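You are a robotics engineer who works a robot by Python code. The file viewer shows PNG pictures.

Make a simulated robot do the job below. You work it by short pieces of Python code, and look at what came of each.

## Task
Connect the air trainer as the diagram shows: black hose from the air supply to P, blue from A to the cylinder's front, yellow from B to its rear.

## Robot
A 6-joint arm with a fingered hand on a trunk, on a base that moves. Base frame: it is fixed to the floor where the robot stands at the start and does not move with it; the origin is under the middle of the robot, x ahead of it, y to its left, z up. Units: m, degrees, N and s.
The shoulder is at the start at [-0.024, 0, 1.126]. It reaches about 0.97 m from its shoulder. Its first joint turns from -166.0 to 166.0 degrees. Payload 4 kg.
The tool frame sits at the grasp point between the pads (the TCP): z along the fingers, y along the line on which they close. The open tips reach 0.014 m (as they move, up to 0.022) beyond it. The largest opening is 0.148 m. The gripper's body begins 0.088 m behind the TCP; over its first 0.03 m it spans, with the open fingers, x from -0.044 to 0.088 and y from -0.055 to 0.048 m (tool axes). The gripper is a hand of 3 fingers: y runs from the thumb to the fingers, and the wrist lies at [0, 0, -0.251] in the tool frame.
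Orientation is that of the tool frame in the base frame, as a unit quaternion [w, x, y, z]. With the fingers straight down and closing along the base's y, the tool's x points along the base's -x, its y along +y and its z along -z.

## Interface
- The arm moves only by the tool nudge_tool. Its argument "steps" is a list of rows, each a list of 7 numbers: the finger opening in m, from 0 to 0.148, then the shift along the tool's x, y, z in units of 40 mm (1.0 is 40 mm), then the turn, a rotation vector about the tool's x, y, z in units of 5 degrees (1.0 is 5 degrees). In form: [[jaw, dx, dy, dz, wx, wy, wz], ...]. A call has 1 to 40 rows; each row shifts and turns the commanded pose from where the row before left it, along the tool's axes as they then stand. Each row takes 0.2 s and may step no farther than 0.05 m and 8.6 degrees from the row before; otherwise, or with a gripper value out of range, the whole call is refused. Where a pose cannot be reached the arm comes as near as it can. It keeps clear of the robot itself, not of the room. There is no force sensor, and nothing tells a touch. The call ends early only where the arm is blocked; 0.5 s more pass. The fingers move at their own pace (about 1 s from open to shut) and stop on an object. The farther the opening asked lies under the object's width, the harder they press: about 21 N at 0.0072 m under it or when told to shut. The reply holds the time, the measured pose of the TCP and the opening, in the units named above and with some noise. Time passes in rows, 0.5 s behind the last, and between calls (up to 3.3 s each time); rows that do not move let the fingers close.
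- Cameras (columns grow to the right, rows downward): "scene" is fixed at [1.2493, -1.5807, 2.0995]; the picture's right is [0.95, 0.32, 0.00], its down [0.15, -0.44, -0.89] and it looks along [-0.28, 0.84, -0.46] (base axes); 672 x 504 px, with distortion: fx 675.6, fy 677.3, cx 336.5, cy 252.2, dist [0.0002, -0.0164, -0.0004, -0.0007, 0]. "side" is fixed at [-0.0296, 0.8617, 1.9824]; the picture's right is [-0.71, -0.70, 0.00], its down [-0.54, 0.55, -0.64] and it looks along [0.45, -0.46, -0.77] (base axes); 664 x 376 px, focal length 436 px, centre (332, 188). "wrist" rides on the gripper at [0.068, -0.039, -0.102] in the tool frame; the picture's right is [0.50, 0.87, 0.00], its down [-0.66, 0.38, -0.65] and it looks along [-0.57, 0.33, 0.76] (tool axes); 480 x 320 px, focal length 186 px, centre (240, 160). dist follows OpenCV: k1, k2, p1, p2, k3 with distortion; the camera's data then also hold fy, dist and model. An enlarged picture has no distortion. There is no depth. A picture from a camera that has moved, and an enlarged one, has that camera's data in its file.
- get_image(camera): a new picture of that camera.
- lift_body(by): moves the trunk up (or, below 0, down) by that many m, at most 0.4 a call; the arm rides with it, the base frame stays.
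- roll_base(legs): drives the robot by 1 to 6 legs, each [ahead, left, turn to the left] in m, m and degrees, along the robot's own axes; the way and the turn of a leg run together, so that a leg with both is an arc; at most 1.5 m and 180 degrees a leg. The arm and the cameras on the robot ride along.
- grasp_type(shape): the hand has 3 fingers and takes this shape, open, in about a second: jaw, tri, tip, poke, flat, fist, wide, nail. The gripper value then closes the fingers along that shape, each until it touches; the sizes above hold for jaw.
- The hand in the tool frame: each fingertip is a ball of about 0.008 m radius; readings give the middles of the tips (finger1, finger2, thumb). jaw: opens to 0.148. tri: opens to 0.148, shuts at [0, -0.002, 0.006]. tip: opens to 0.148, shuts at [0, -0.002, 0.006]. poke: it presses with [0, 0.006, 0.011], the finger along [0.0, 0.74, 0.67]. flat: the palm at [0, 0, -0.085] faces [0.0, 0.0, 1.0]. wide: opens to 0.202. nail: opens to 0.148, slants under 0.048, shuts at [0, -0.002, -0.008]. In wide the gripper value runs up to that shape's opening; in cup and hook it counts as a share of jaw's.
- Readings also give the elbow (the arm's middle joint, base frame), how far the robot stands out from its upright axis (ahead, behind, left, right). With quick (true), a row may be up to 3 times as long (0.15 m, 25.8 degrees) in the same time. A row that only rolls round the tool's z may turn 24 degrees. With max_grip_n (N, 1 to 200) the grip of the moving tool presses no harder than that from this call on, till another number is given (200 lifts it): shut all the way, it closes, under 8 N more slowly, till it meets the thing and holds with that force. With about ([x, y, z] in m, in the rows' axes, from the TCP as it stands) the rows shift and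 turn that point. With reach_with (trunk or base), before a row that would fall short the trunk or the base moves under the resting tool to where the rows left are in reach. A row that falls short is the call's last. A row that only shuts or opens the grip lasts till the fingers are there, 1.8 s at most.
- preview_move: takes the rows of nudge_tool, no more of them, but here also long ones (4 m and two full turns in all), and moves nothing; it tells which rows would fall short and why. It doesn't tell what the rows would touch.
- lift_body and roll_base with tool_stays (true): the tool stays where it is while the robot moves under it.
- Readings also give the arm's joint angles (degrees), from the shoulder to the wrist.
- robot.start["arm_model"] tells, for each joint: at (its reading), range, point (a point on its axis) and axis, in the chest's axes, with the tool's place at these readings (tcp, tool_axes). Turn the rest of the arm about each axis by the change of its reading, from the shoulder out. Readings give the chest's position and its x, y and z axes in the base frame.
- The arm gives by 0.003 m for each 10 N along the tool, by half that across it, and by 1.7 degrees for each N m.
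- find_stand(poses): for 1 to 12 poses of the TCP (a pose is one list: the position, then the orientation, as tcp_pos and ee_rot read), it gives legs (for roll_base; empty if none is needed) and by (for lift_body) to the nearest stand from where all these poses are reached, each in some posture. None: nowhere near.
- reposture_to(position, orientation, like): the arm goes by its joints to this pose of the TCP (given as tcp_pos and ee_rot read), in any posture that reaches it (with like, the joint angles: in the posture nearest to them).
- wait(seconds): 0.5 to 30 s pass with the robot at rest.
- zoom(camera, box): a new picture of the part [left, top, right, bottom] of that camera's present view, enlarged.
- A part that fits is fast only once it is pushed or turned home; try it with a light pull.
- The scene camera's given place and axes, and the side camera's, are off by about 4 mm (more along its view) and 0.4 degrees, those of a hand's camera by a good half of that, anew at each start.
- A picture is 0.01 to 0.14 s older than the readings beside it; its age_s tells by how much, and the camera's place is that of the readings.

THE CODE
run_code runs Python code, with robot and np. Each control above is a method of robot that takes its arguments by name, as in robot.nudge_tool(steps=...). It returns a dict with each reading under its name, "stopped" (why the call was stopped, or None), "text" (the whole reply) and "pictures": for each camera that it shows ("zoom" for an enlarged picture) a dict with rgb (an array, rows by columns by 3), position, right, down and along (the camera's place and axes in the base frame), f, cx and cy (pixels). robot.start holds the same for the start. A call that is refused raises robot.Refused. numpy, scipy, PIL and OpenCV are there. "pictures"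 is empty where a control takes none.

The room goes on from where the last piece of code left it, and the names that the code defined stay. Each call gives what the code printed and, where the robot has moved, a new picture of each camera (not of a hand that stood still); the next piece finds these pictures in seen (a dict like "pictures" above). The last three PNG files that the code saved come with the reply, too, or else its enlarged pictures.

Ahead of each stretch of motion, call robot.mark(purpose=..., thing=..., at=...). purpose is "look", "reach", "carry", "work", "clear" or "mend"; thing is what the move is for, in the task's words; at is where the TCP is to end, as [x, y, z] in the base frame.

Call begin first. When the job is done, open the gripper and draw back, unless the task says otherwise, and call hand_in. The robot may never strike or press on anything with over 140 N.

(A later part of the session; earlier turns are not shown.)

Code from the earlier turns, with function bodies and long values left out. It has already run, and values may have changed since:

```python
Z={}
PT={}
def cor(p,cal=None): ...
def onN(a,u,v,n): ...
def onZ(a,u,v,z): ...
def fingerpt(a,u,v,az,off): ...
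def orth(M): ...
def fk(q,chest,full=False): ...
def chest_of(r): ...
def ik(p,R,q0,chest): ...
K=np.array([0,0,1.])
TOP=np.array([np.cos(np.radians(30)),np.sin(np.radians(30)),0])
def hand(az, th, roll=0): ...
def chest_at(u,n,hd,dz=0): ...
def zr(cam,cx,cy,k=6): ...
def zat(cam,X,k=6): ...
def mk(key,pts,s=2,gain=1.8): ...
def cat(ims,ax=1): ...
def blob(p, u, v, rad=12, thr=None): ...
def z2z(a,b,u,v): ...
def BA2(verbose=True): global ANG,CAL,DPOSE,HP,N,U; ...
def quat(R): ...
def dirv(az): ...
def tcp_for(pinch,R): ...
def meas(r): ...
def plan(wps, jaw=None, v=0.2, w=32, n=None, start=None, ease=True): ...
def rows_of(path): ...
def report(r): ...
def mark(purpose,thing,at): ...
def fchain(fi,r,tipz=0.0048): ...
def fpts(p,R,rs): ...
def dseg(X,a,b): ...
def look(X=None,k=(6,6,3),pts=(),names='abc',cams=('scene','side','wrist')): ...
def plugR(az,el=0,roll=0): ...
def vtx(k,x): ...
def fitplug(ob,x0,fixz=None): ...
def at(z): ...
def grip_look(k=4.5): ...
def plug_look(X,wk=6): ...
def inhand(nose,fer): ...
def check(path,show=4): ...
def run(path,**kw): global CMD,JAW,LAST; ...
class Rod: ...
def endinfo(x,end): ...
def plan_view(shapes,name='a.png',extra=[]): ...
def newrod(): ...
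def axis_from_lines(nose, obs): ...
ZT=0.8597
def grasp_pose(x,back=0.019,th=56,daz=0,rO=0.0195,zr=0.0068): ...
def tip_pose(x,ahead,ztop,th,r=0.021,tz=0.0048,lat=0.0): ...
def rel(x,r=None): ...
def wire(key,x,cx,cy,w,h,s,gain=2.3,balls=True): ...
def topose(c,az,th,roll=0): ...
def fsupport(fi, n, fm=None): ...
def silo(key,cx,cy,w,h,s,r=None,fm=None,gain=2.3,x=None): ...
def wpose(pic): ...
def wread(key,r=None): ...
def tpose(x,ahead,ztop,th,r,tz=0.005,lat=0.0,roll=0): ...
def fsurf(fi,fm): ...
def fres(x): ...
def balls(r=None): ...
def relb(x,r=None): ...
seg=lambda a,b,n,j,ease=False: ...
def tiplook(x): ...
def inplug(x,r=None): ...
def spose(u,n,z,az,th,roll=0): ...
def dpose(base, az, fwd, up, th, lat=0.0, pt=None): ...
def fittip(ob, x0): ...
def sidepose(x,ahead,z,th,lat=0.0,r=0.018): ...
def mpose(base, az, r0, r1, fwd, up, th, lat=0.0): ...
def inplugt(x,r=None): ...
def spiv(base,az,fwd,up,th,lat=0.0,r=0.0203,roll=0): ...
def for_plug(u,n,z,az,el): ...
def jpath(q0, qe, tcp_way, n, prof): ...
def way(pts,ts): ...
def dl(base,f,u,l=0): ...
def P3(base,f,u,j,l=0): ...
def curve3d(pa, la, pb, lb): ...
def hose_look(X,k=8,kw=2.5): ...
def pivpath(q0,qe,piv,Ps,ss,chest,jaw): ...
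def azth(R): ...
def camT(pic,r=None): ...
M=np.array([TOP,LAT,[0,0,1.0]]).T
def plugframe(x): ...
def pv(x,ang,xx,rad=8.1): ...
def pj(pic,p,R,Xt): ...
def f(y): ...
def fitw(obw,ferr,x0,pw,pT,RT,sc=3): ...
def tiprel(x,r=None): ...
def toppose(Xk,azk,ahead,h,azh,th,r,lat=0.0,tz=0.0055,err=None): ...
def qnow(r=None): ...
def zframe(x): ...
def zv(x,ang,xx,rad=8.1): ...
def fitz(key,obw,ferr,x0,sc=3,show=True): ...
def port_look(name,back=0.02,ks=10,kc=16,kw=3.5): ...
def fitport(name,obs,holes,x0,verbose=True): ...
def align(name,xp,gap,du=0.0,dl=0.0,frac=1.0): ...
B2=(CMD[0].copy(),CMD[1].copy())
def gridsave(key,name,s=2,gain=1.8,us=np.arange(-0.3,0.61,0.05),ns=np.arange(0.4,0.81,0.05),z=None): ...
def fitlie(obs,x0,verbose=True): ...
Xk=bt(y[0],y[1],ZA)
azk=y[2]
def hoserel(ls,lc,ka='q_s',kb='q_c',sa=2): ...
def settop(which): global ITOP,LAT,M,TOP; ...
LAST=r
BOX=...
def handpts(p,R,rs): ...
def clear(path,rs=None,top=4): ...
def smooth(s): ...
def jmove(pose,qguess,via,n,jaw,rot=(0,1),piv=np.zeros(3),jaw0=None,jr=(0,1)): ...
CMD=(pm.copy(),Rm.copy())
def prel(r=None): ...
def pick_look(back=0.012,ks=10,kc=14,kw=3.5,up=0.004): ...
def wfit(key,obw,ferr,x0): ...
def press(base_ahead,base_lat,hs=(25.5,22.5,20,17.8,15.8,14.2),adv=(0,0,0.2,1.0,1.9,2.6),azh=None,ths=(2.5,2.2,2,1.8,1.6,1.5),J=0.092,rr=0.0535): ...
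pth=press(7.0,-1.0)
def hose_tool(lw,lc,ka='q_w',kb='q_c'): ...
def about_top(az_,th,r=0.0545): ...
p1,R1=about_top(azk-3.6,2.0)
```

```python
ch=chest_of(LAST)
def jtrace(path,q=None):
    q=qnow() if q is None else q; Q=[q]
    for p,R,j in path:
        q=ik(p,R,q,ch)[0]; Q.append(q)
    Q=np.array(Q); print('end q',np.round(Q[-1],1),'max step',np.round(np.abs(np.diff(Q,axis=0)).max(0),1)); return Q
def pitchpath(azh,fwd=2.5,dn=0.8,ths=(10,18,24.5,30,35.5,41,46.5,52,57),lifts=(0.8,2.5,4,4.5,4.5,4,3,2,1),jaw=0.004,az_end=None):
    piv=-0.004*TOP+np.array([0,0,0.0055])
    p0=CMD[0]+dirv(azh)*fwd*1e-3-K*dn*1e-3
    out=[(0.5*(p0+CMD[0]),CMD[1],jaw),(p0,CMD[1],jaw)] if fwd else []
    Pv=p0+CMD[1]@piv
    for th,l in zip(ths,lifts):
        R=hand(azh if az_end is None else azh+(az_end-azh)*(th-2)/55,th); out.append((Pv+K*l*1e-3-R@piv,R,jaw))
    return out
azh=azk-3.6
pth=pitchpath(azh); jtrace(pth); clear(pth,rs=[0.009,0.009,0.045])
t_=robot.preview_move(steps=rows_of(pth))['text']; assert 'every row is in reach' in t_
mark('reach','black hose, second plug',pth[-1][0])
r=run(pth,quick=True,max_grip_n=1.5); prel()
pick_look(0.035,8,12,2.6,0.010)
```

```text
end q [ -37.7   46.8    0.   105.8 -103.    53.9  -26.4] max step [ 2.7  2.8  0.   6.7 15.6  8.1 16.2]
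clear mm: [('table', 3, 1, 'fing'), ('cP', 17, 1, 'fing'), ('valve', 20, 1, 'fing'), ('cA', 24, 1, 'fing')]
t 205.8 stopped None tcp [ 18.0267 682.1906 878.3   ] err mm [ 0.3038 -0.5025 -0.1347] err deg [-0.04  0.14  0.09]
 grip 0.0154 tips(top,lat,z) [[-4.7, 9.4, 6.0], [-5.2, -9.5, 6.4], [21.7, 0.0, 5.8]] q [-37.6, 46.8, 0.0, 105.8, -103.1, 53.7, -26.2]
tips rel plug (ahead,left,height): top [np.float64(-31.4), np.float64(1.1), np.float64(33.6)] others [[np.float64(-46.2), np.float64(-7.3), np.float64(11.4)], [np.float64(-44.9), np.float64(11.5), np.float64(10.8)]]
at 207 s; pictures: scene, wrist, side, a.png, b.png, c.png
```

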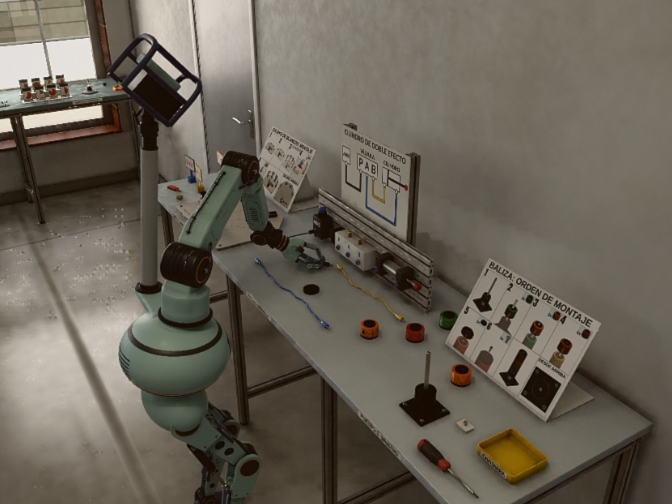

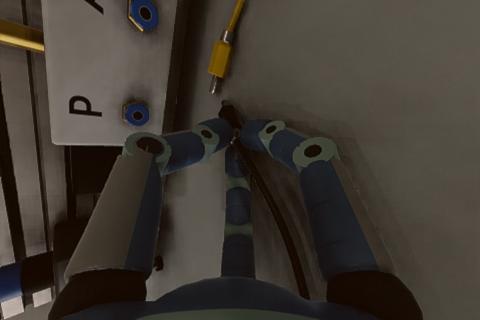

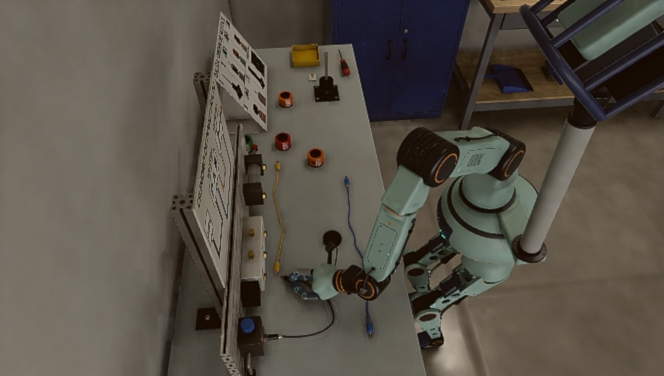

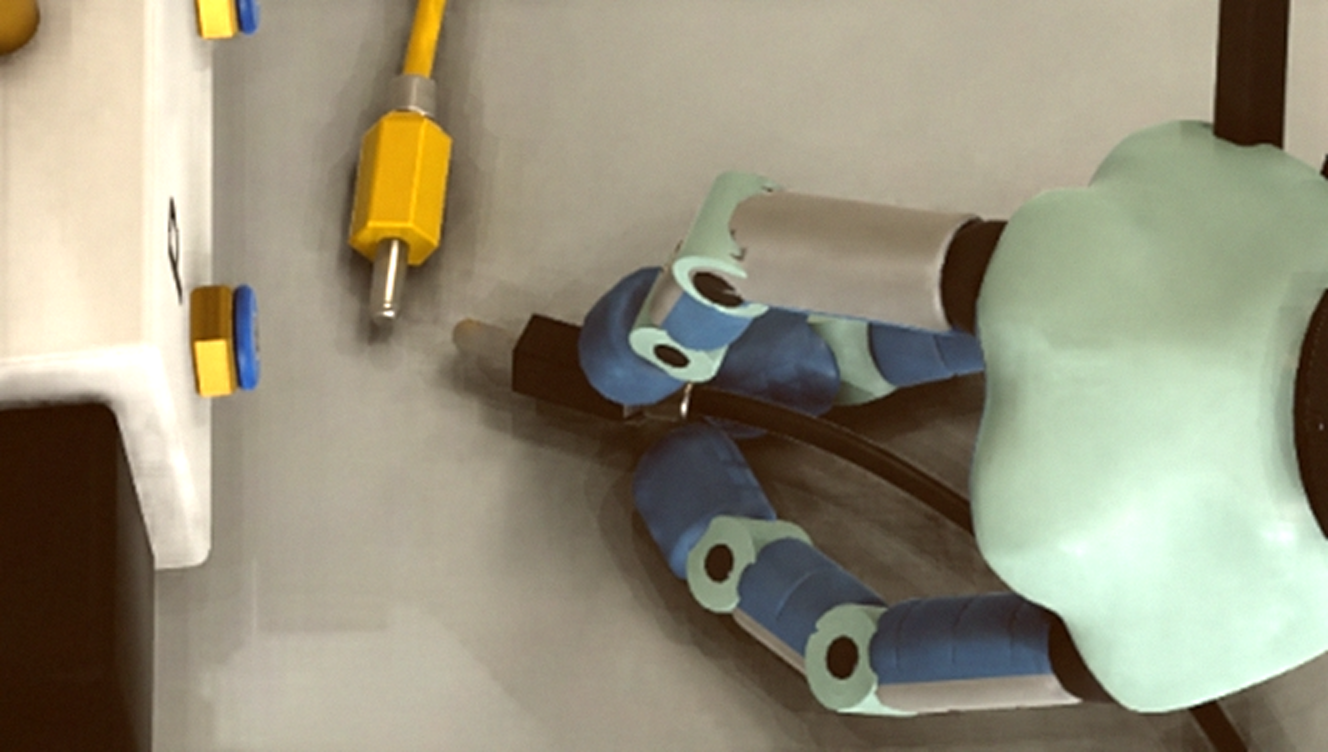

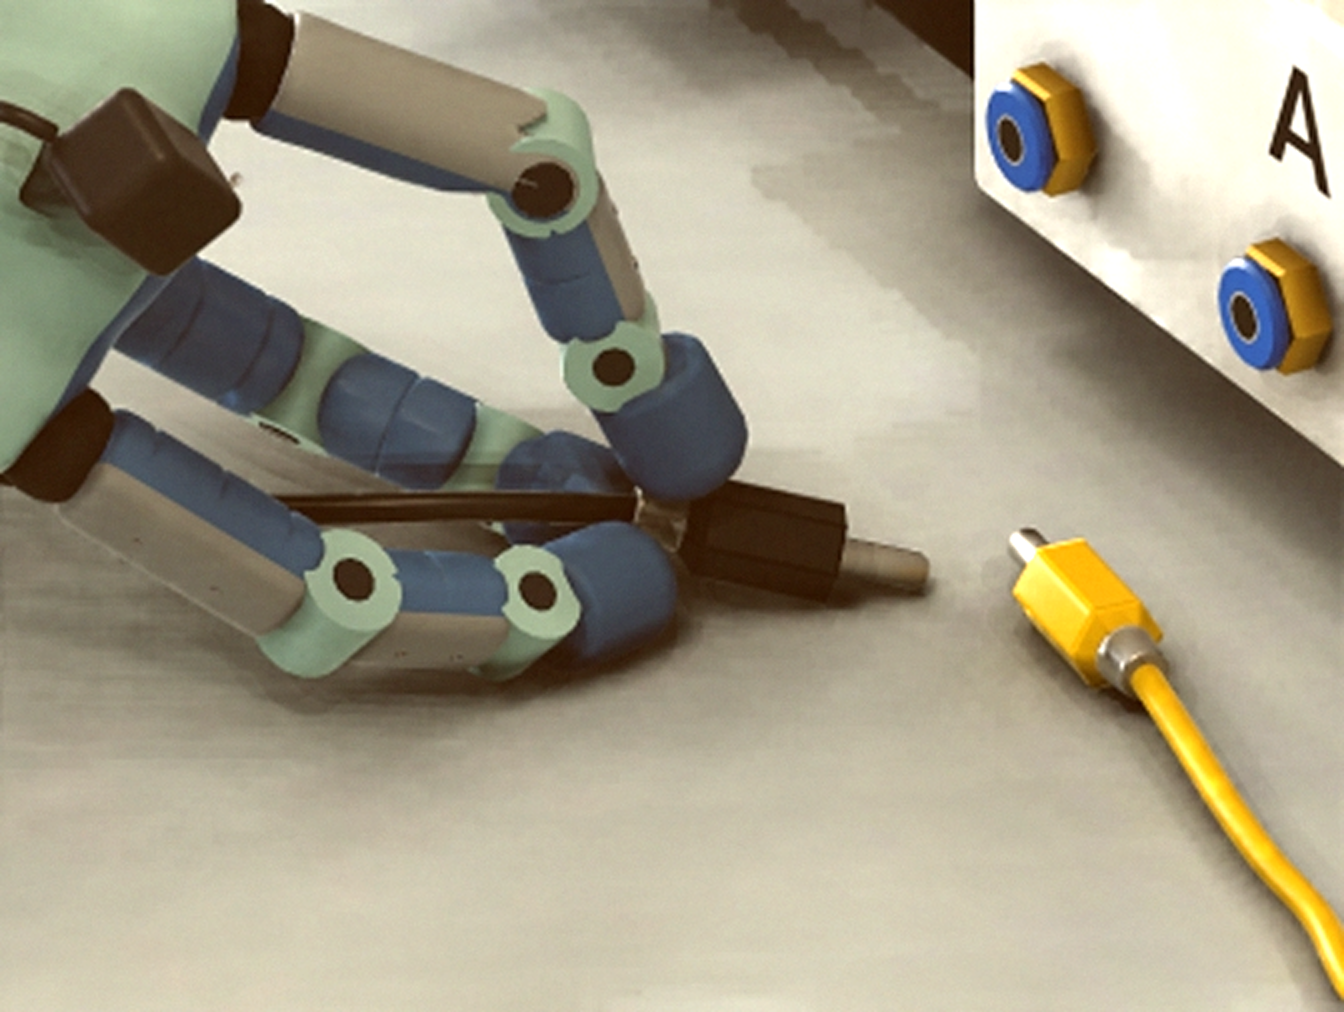

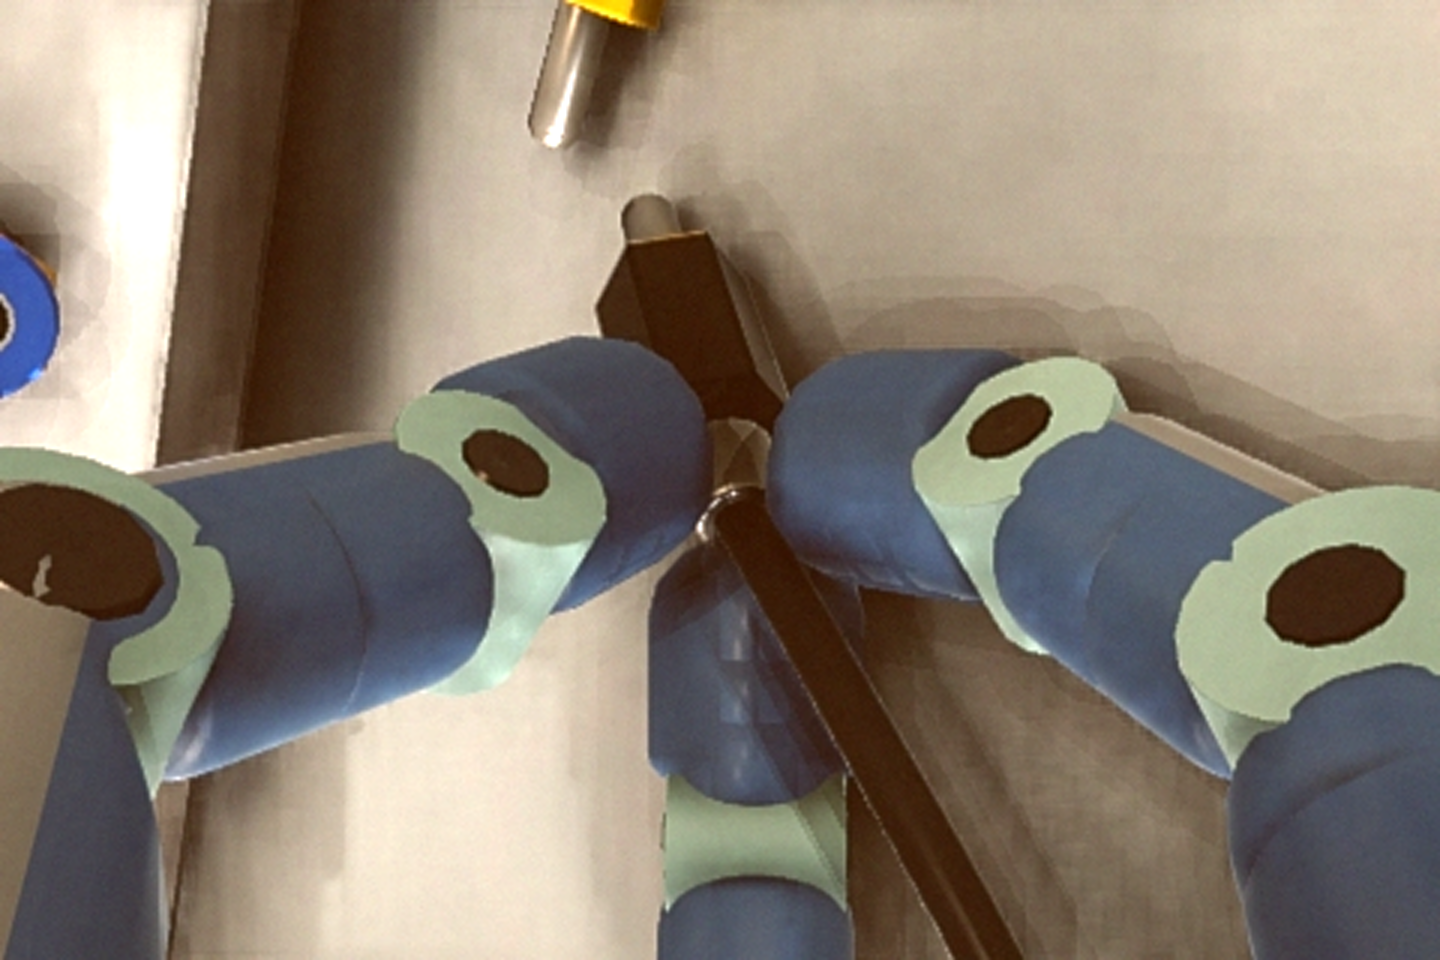

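```python
pa=PT['P']-N*0.079+K*0.001
w1=(CMD[0]+K*0.016,hand(68,60))
w3=(pa,hand(92,73))
pth=[(CMD[0]+K*0.001,CMD[1],0.0),(CMD[0]+K*0.004,CMD[1],0.0)]
pth+=plan([w1,w3],jaw=0.0,v=0.06,w=22,start=pth[-1][:2])
jtrace(pth); clear(pth)
t_=robot.preview_move(steps=rows_of(pth))['text']; print(t_); assert 'every row is in reach' in t_
mark('carry','black hose plug to P',pth[-1][0])
r=run(pth,max_grip_n=5)
port_look('P',0.035,8,14,3)
```

```text
end q [ -30.6   44.2    0.   123.8 -150.3   70.    -6.4] max step [1.5 0.7 0.  2.6 6.2 2.4 3.2]
clear mm: [('table', 4, 0, 'fing'), ('cP', 61, 4, 'fing'), ('valve', 70, 2, 'fing'), ('disc', 78, 11, 'body')]
every row is in reach
fingertips at the last pose, as now bent (base frame): [[0.459, 0.513, 0.913], [0.446, 0.522, 0.914], [0.455, 0.522, 0.931]]
t 209.6 stopped None tcp [ 17.0662 681.     920.1   ] err mm [ 1.0754 -1.0073 -0.4119] err deg [-0.03 -0.02 -0.26]
 grip 0.0055 tips(top,lat,z) [[-5.1, 8.0, 5.1], [-4.8, -7.5, 6.7], [12.4, -0.3, 6.1]] q [-30.6, 44.2, 0.0, 123.8, -150.2, 70.0, -6.4]
at 210 s; pictures: scene, wrist, side, a.png, b.png, c.png
```

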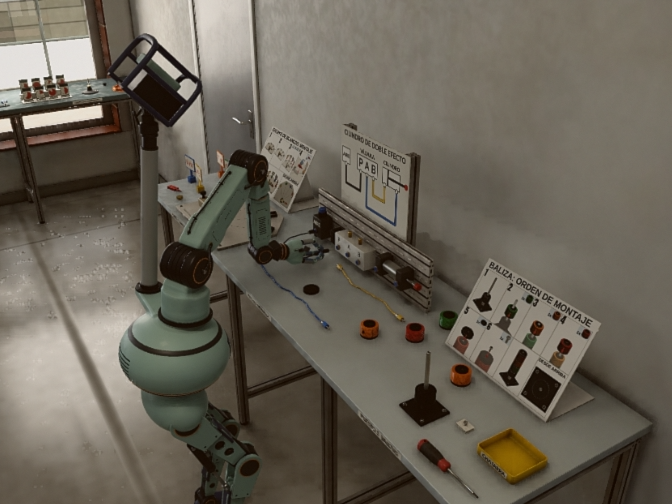

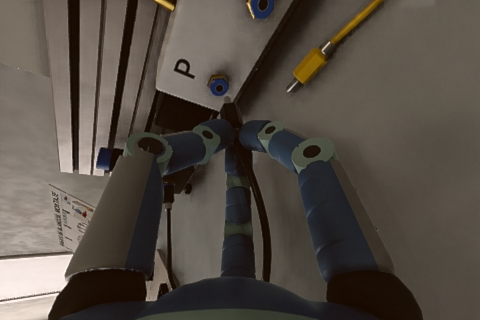

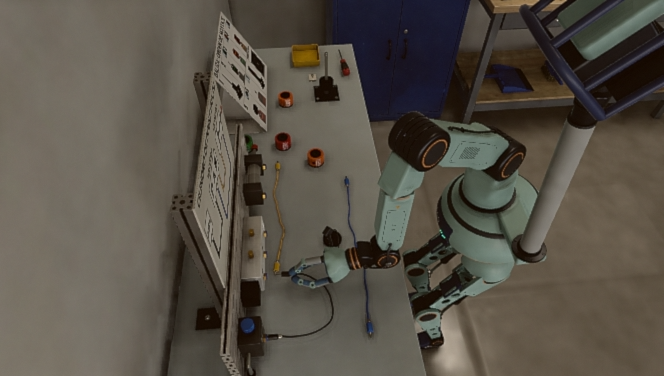

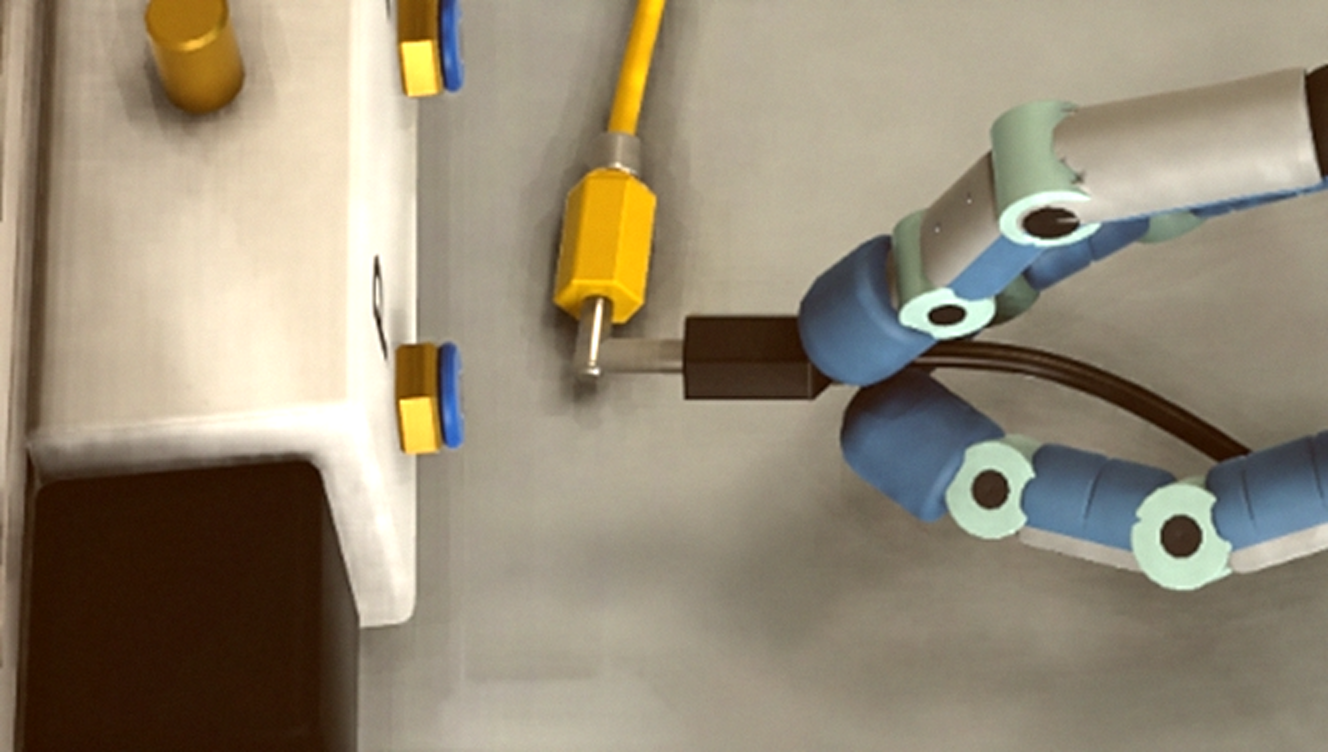

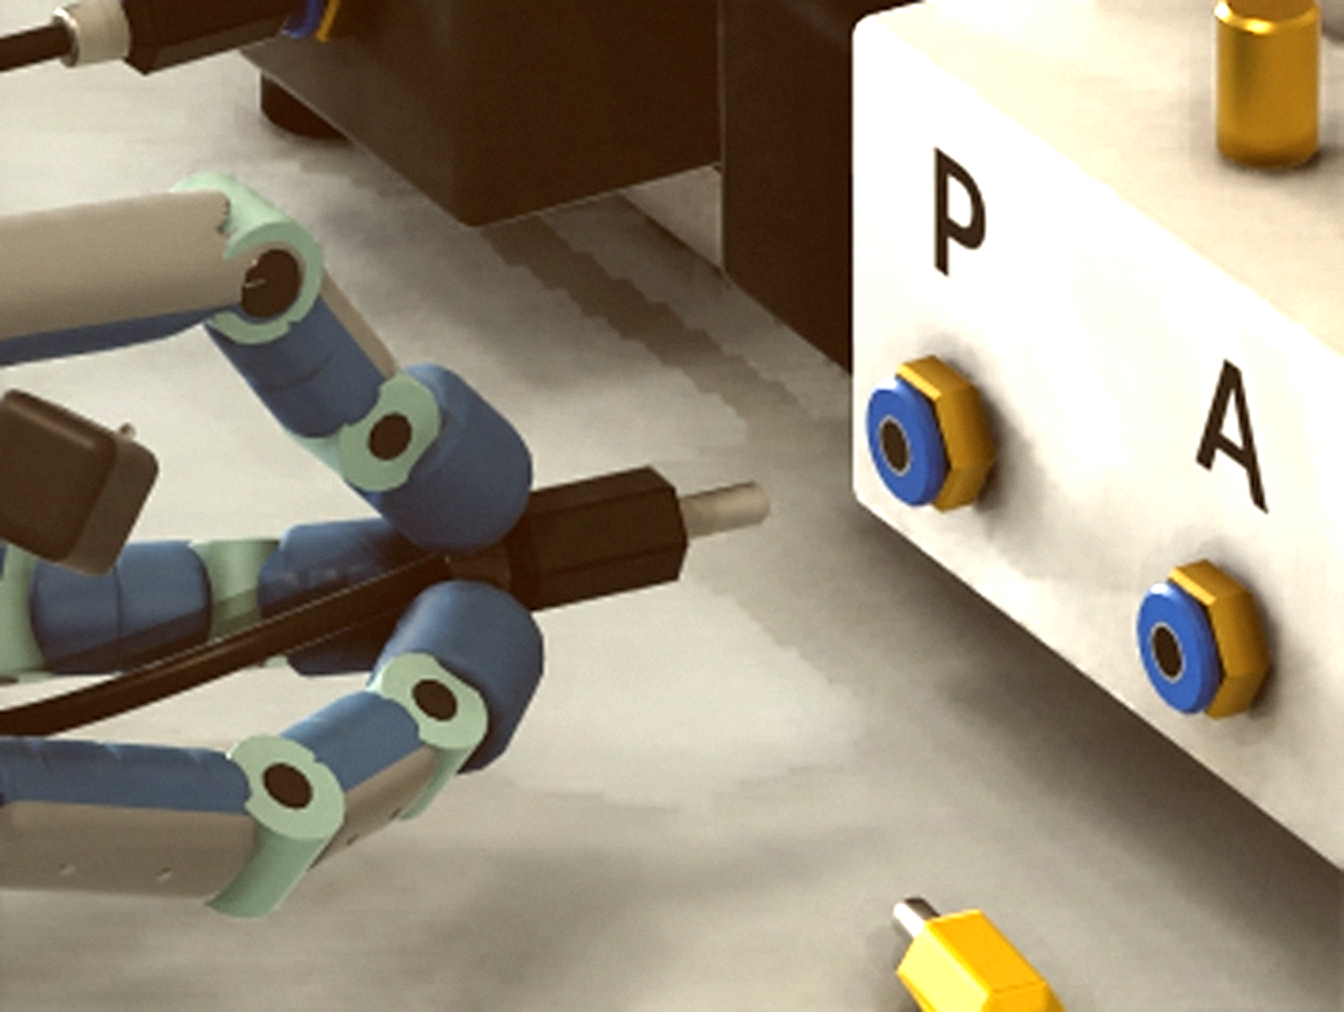

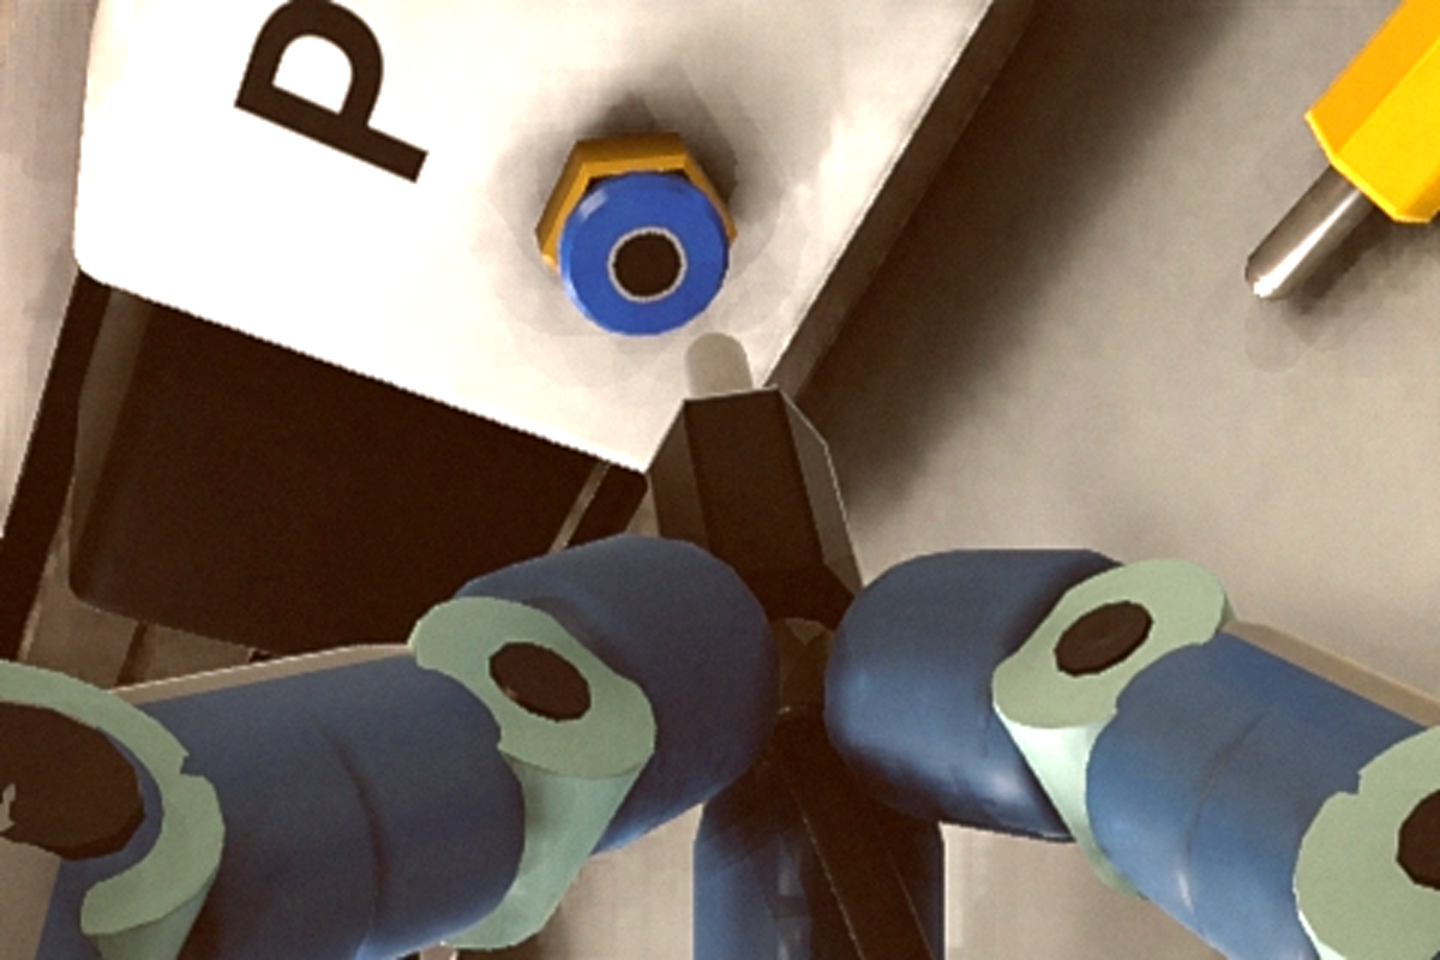

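```python
obs={'q_s':[(0,8,0,640,355),(0,0,0,686,357),(0,-22,0,812,357)],
     'q_c':[(0,15,0,767,501),(0,0,0,668,522)],
     'q_w':[(30,0,8.1,647,475),(-30,0,8.1,684,400),(-90,0,8.1,777,387),(-150,0,8.1,827,443),(-90,-22,8.1,826,566),(-150,-22,8.1,862,592),(0,12.5,0,715,363)]}
holes={'q_s':(461,395),'q_c':(895,445),'q_w':(646,264)}
xp=fitport('P',obs,holes,np.array([0,5,-40,0,5,0.]))
w=align('P',xp,4.5)
pth=plan([w],jaw=0.0,n=6); Q=jtrace(pth); print(np.array(azth(w[1])))
assert abs(Q[-1,4])<162 and np.hypot(*xp[3:5])<15
mark('carry','black hose plug to P',w[0])
r=run(pth)
port_look('P',0.015,12,22,4.5)
```

```text
offsets px {'q_s': array([3.1, 1.6]), 'q_c': array([0.2, 1.5]), 'q_w': array([ -9.1, -15.5])} rms 5.55
hex front (up,lat,n) [ -0.    3.6 -38.1] tilt up/lat [-0.9  4.6] roll 6.6 nose [ -0.2   4.7 -23.1]
end q [ -26.9   44.9    0.   122.2 -158.7   69.3   -5.7] max step [0.9 0.2 0.  0.4 2.1 0.2 0.2]
[96.6 73.9  0.1]
t 211.2 stopped None tcp [ 17.8757 700.0262 919.2   ] err mm [ 2.1713 -0.3754 -0.7039] err deg [-0.32 -0.05 -0.07]
 grip 0.0055 tips(top,lat,z) [[-5.1, 8.0, 5.1], [-4.8, -7.5, 6.7], [12.4, -0.3, 6.1]] q [-26.8, 44.7, 0.0, 122.3, -158.8, 69.0, -5.7]
at 211 s; pictures: scene, wrist, side, a.png, b.png, c.png
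```

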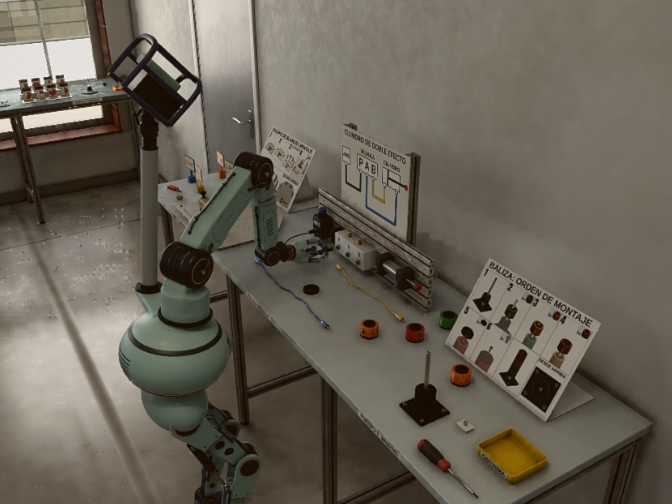

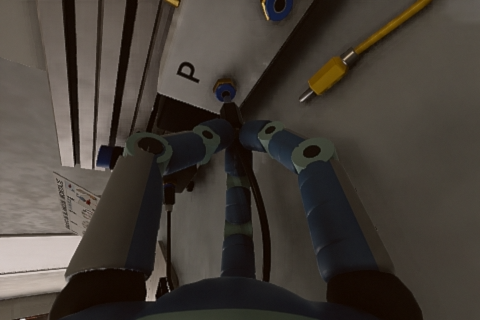

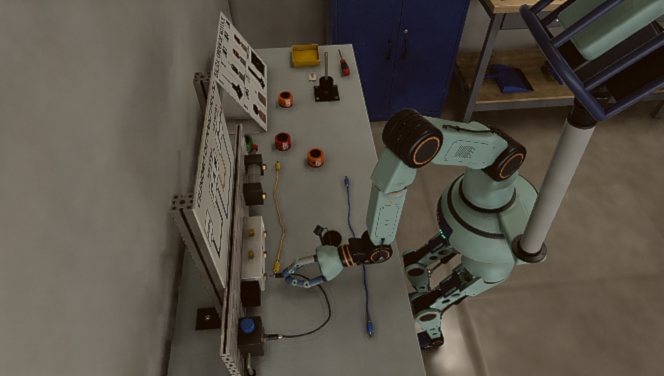

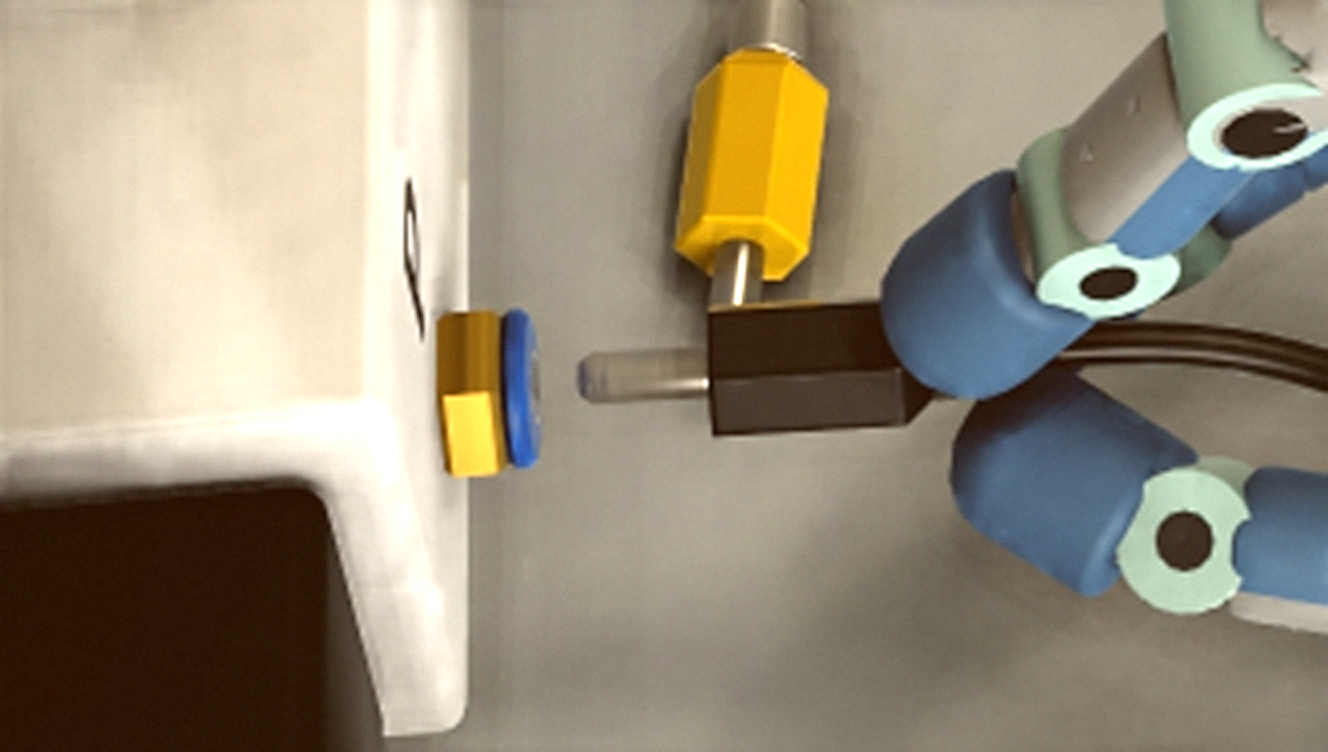

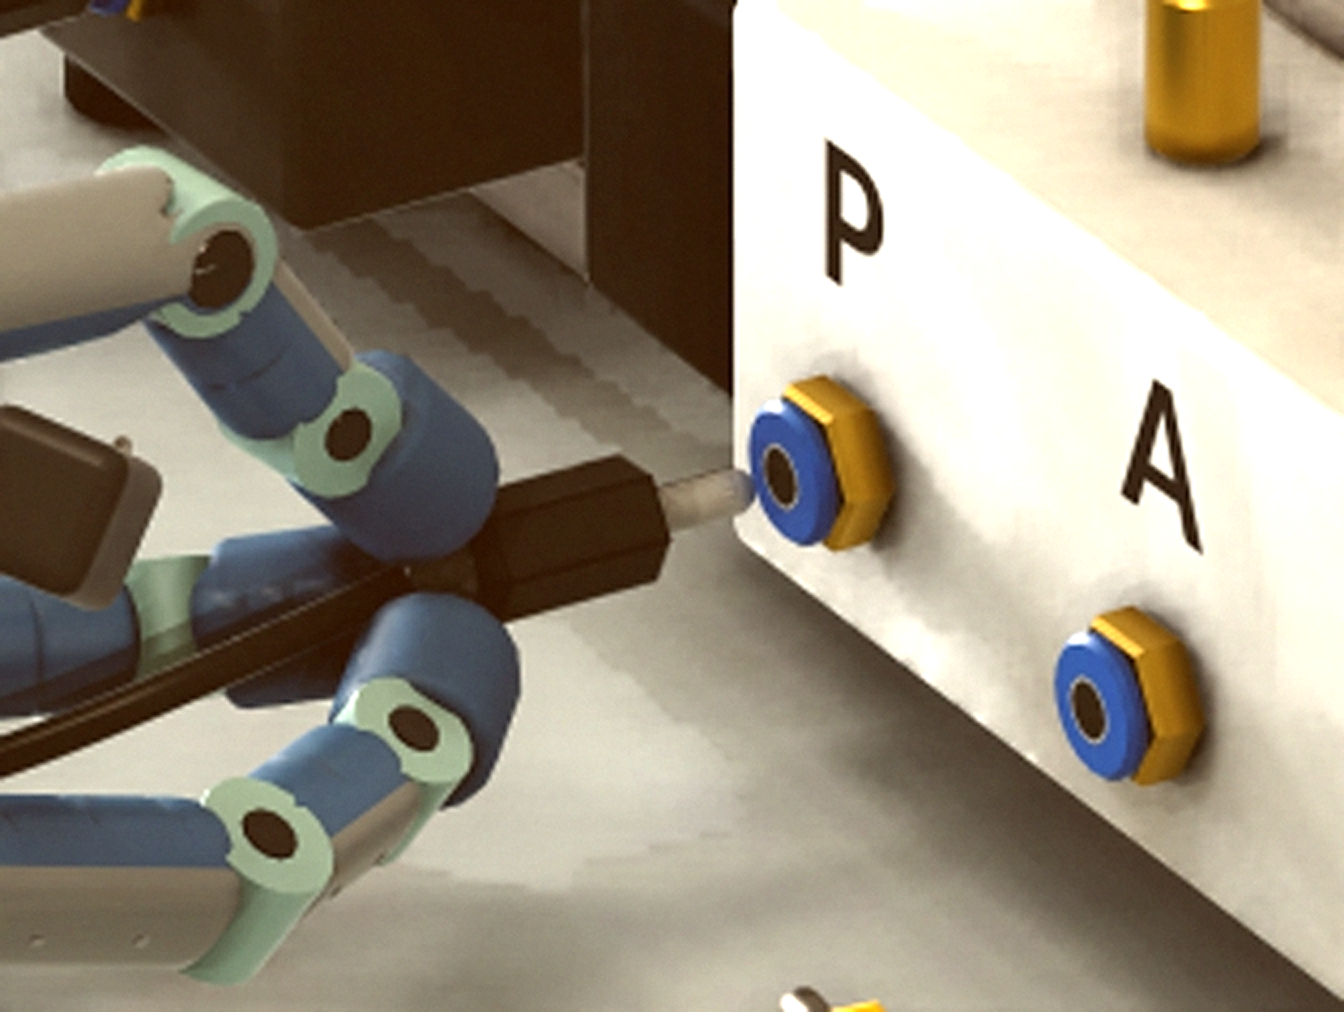

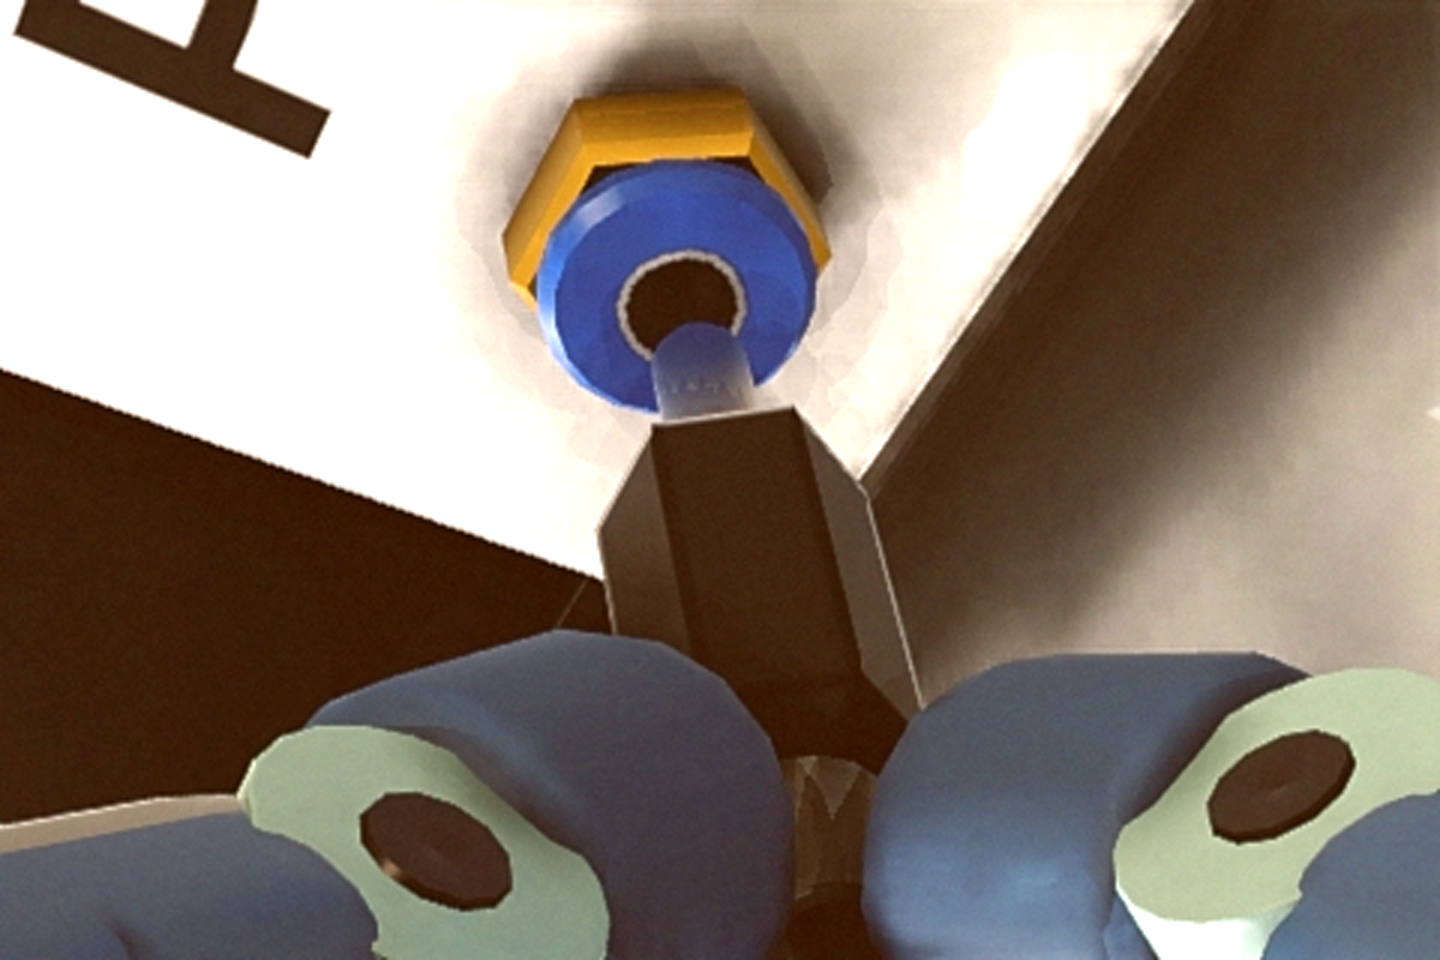

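```python
obs={'q_s':[(0,15,0,578,376),(0,0,0,713,372),(0,-22,0,904,364)],
     'q_c':[(0,15,0,750,489),(0,0,0,644,516)],
     'q_w':[(30,0,8.1,597,529),(-30,0,8.1,652,425),(-90,0,8.1,793,407),(-150,0,8.1,868,492),(-90,-22,8.1,862,672),(-150,-22,8.1,921,712)]}
holes={'q_s':(535,387),'q_c':(781,477),'q_w':(683,308)}
xp=fitport('P',obs,holes,np.array([0,0,-19,0,0,0.]))
a,s,t=zframe(xp); nose=xp[:3]+15*a
assert np.hypot(*nose[:2])<2.2 and np.hypot(*xp[3:5])<5
def enter(name,xp,frac=0.6):
    global B2
    w0=align(name,xp,2.0,frac=frac); B2=(w0[0]+N*0.002,w0[1])   # B2: command with the nose at the collar
    return [(w0[0],w0[1],0.0)]+[(B2[0]+N*d*1e-3,B2[1],0.0) for d in (0.5,3,6,9)]
pth=enter('P',xp); Q=jtrace(pth); assert abs(Q[-1,4])<163
mark('work','black hose plug into P',pth[-1][0])
r=run(pth)
port_look('P',0.015,12,22,4.5)
```

```text
offsets px {'q_s': array([3.9, 0.4]), 'q_c': array([0.9, 3. ]), 'q_w': array([ -2.2, -22.5])} rms 8.46
hex front (up,lat,n) [ -0.2   0.1 -19.6] tilt up/lat [-0.5 -0.1] roll 6.1 nose [-0.4  0.1 -4.6]
end q [ -26.2   45.4    0.   119.9 -159.3   67.9   -6.2] max step [0.2 0.4 0.  0.6 0.1 0.4 0.1]
t 212.7 stopped None tcp [ 15.9827 712.7661 921.2   ] err mm [ 0.4063 -1.1996  1.2386] err deg [-0.1  -0.    0.04]
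 grip 0.0058 tips(top,lat,z) [[-5.1, 8.0, 5.1], [-4.8, -7.5, 6.7], [13.3, 0.4, 4.4]] q [-26.1, 45.4, 0.0, 120.2, -159.6, 68.1, -6.0]
at 213 s; pictures: scene, wrist, side, a.png, b.png, c.png
```

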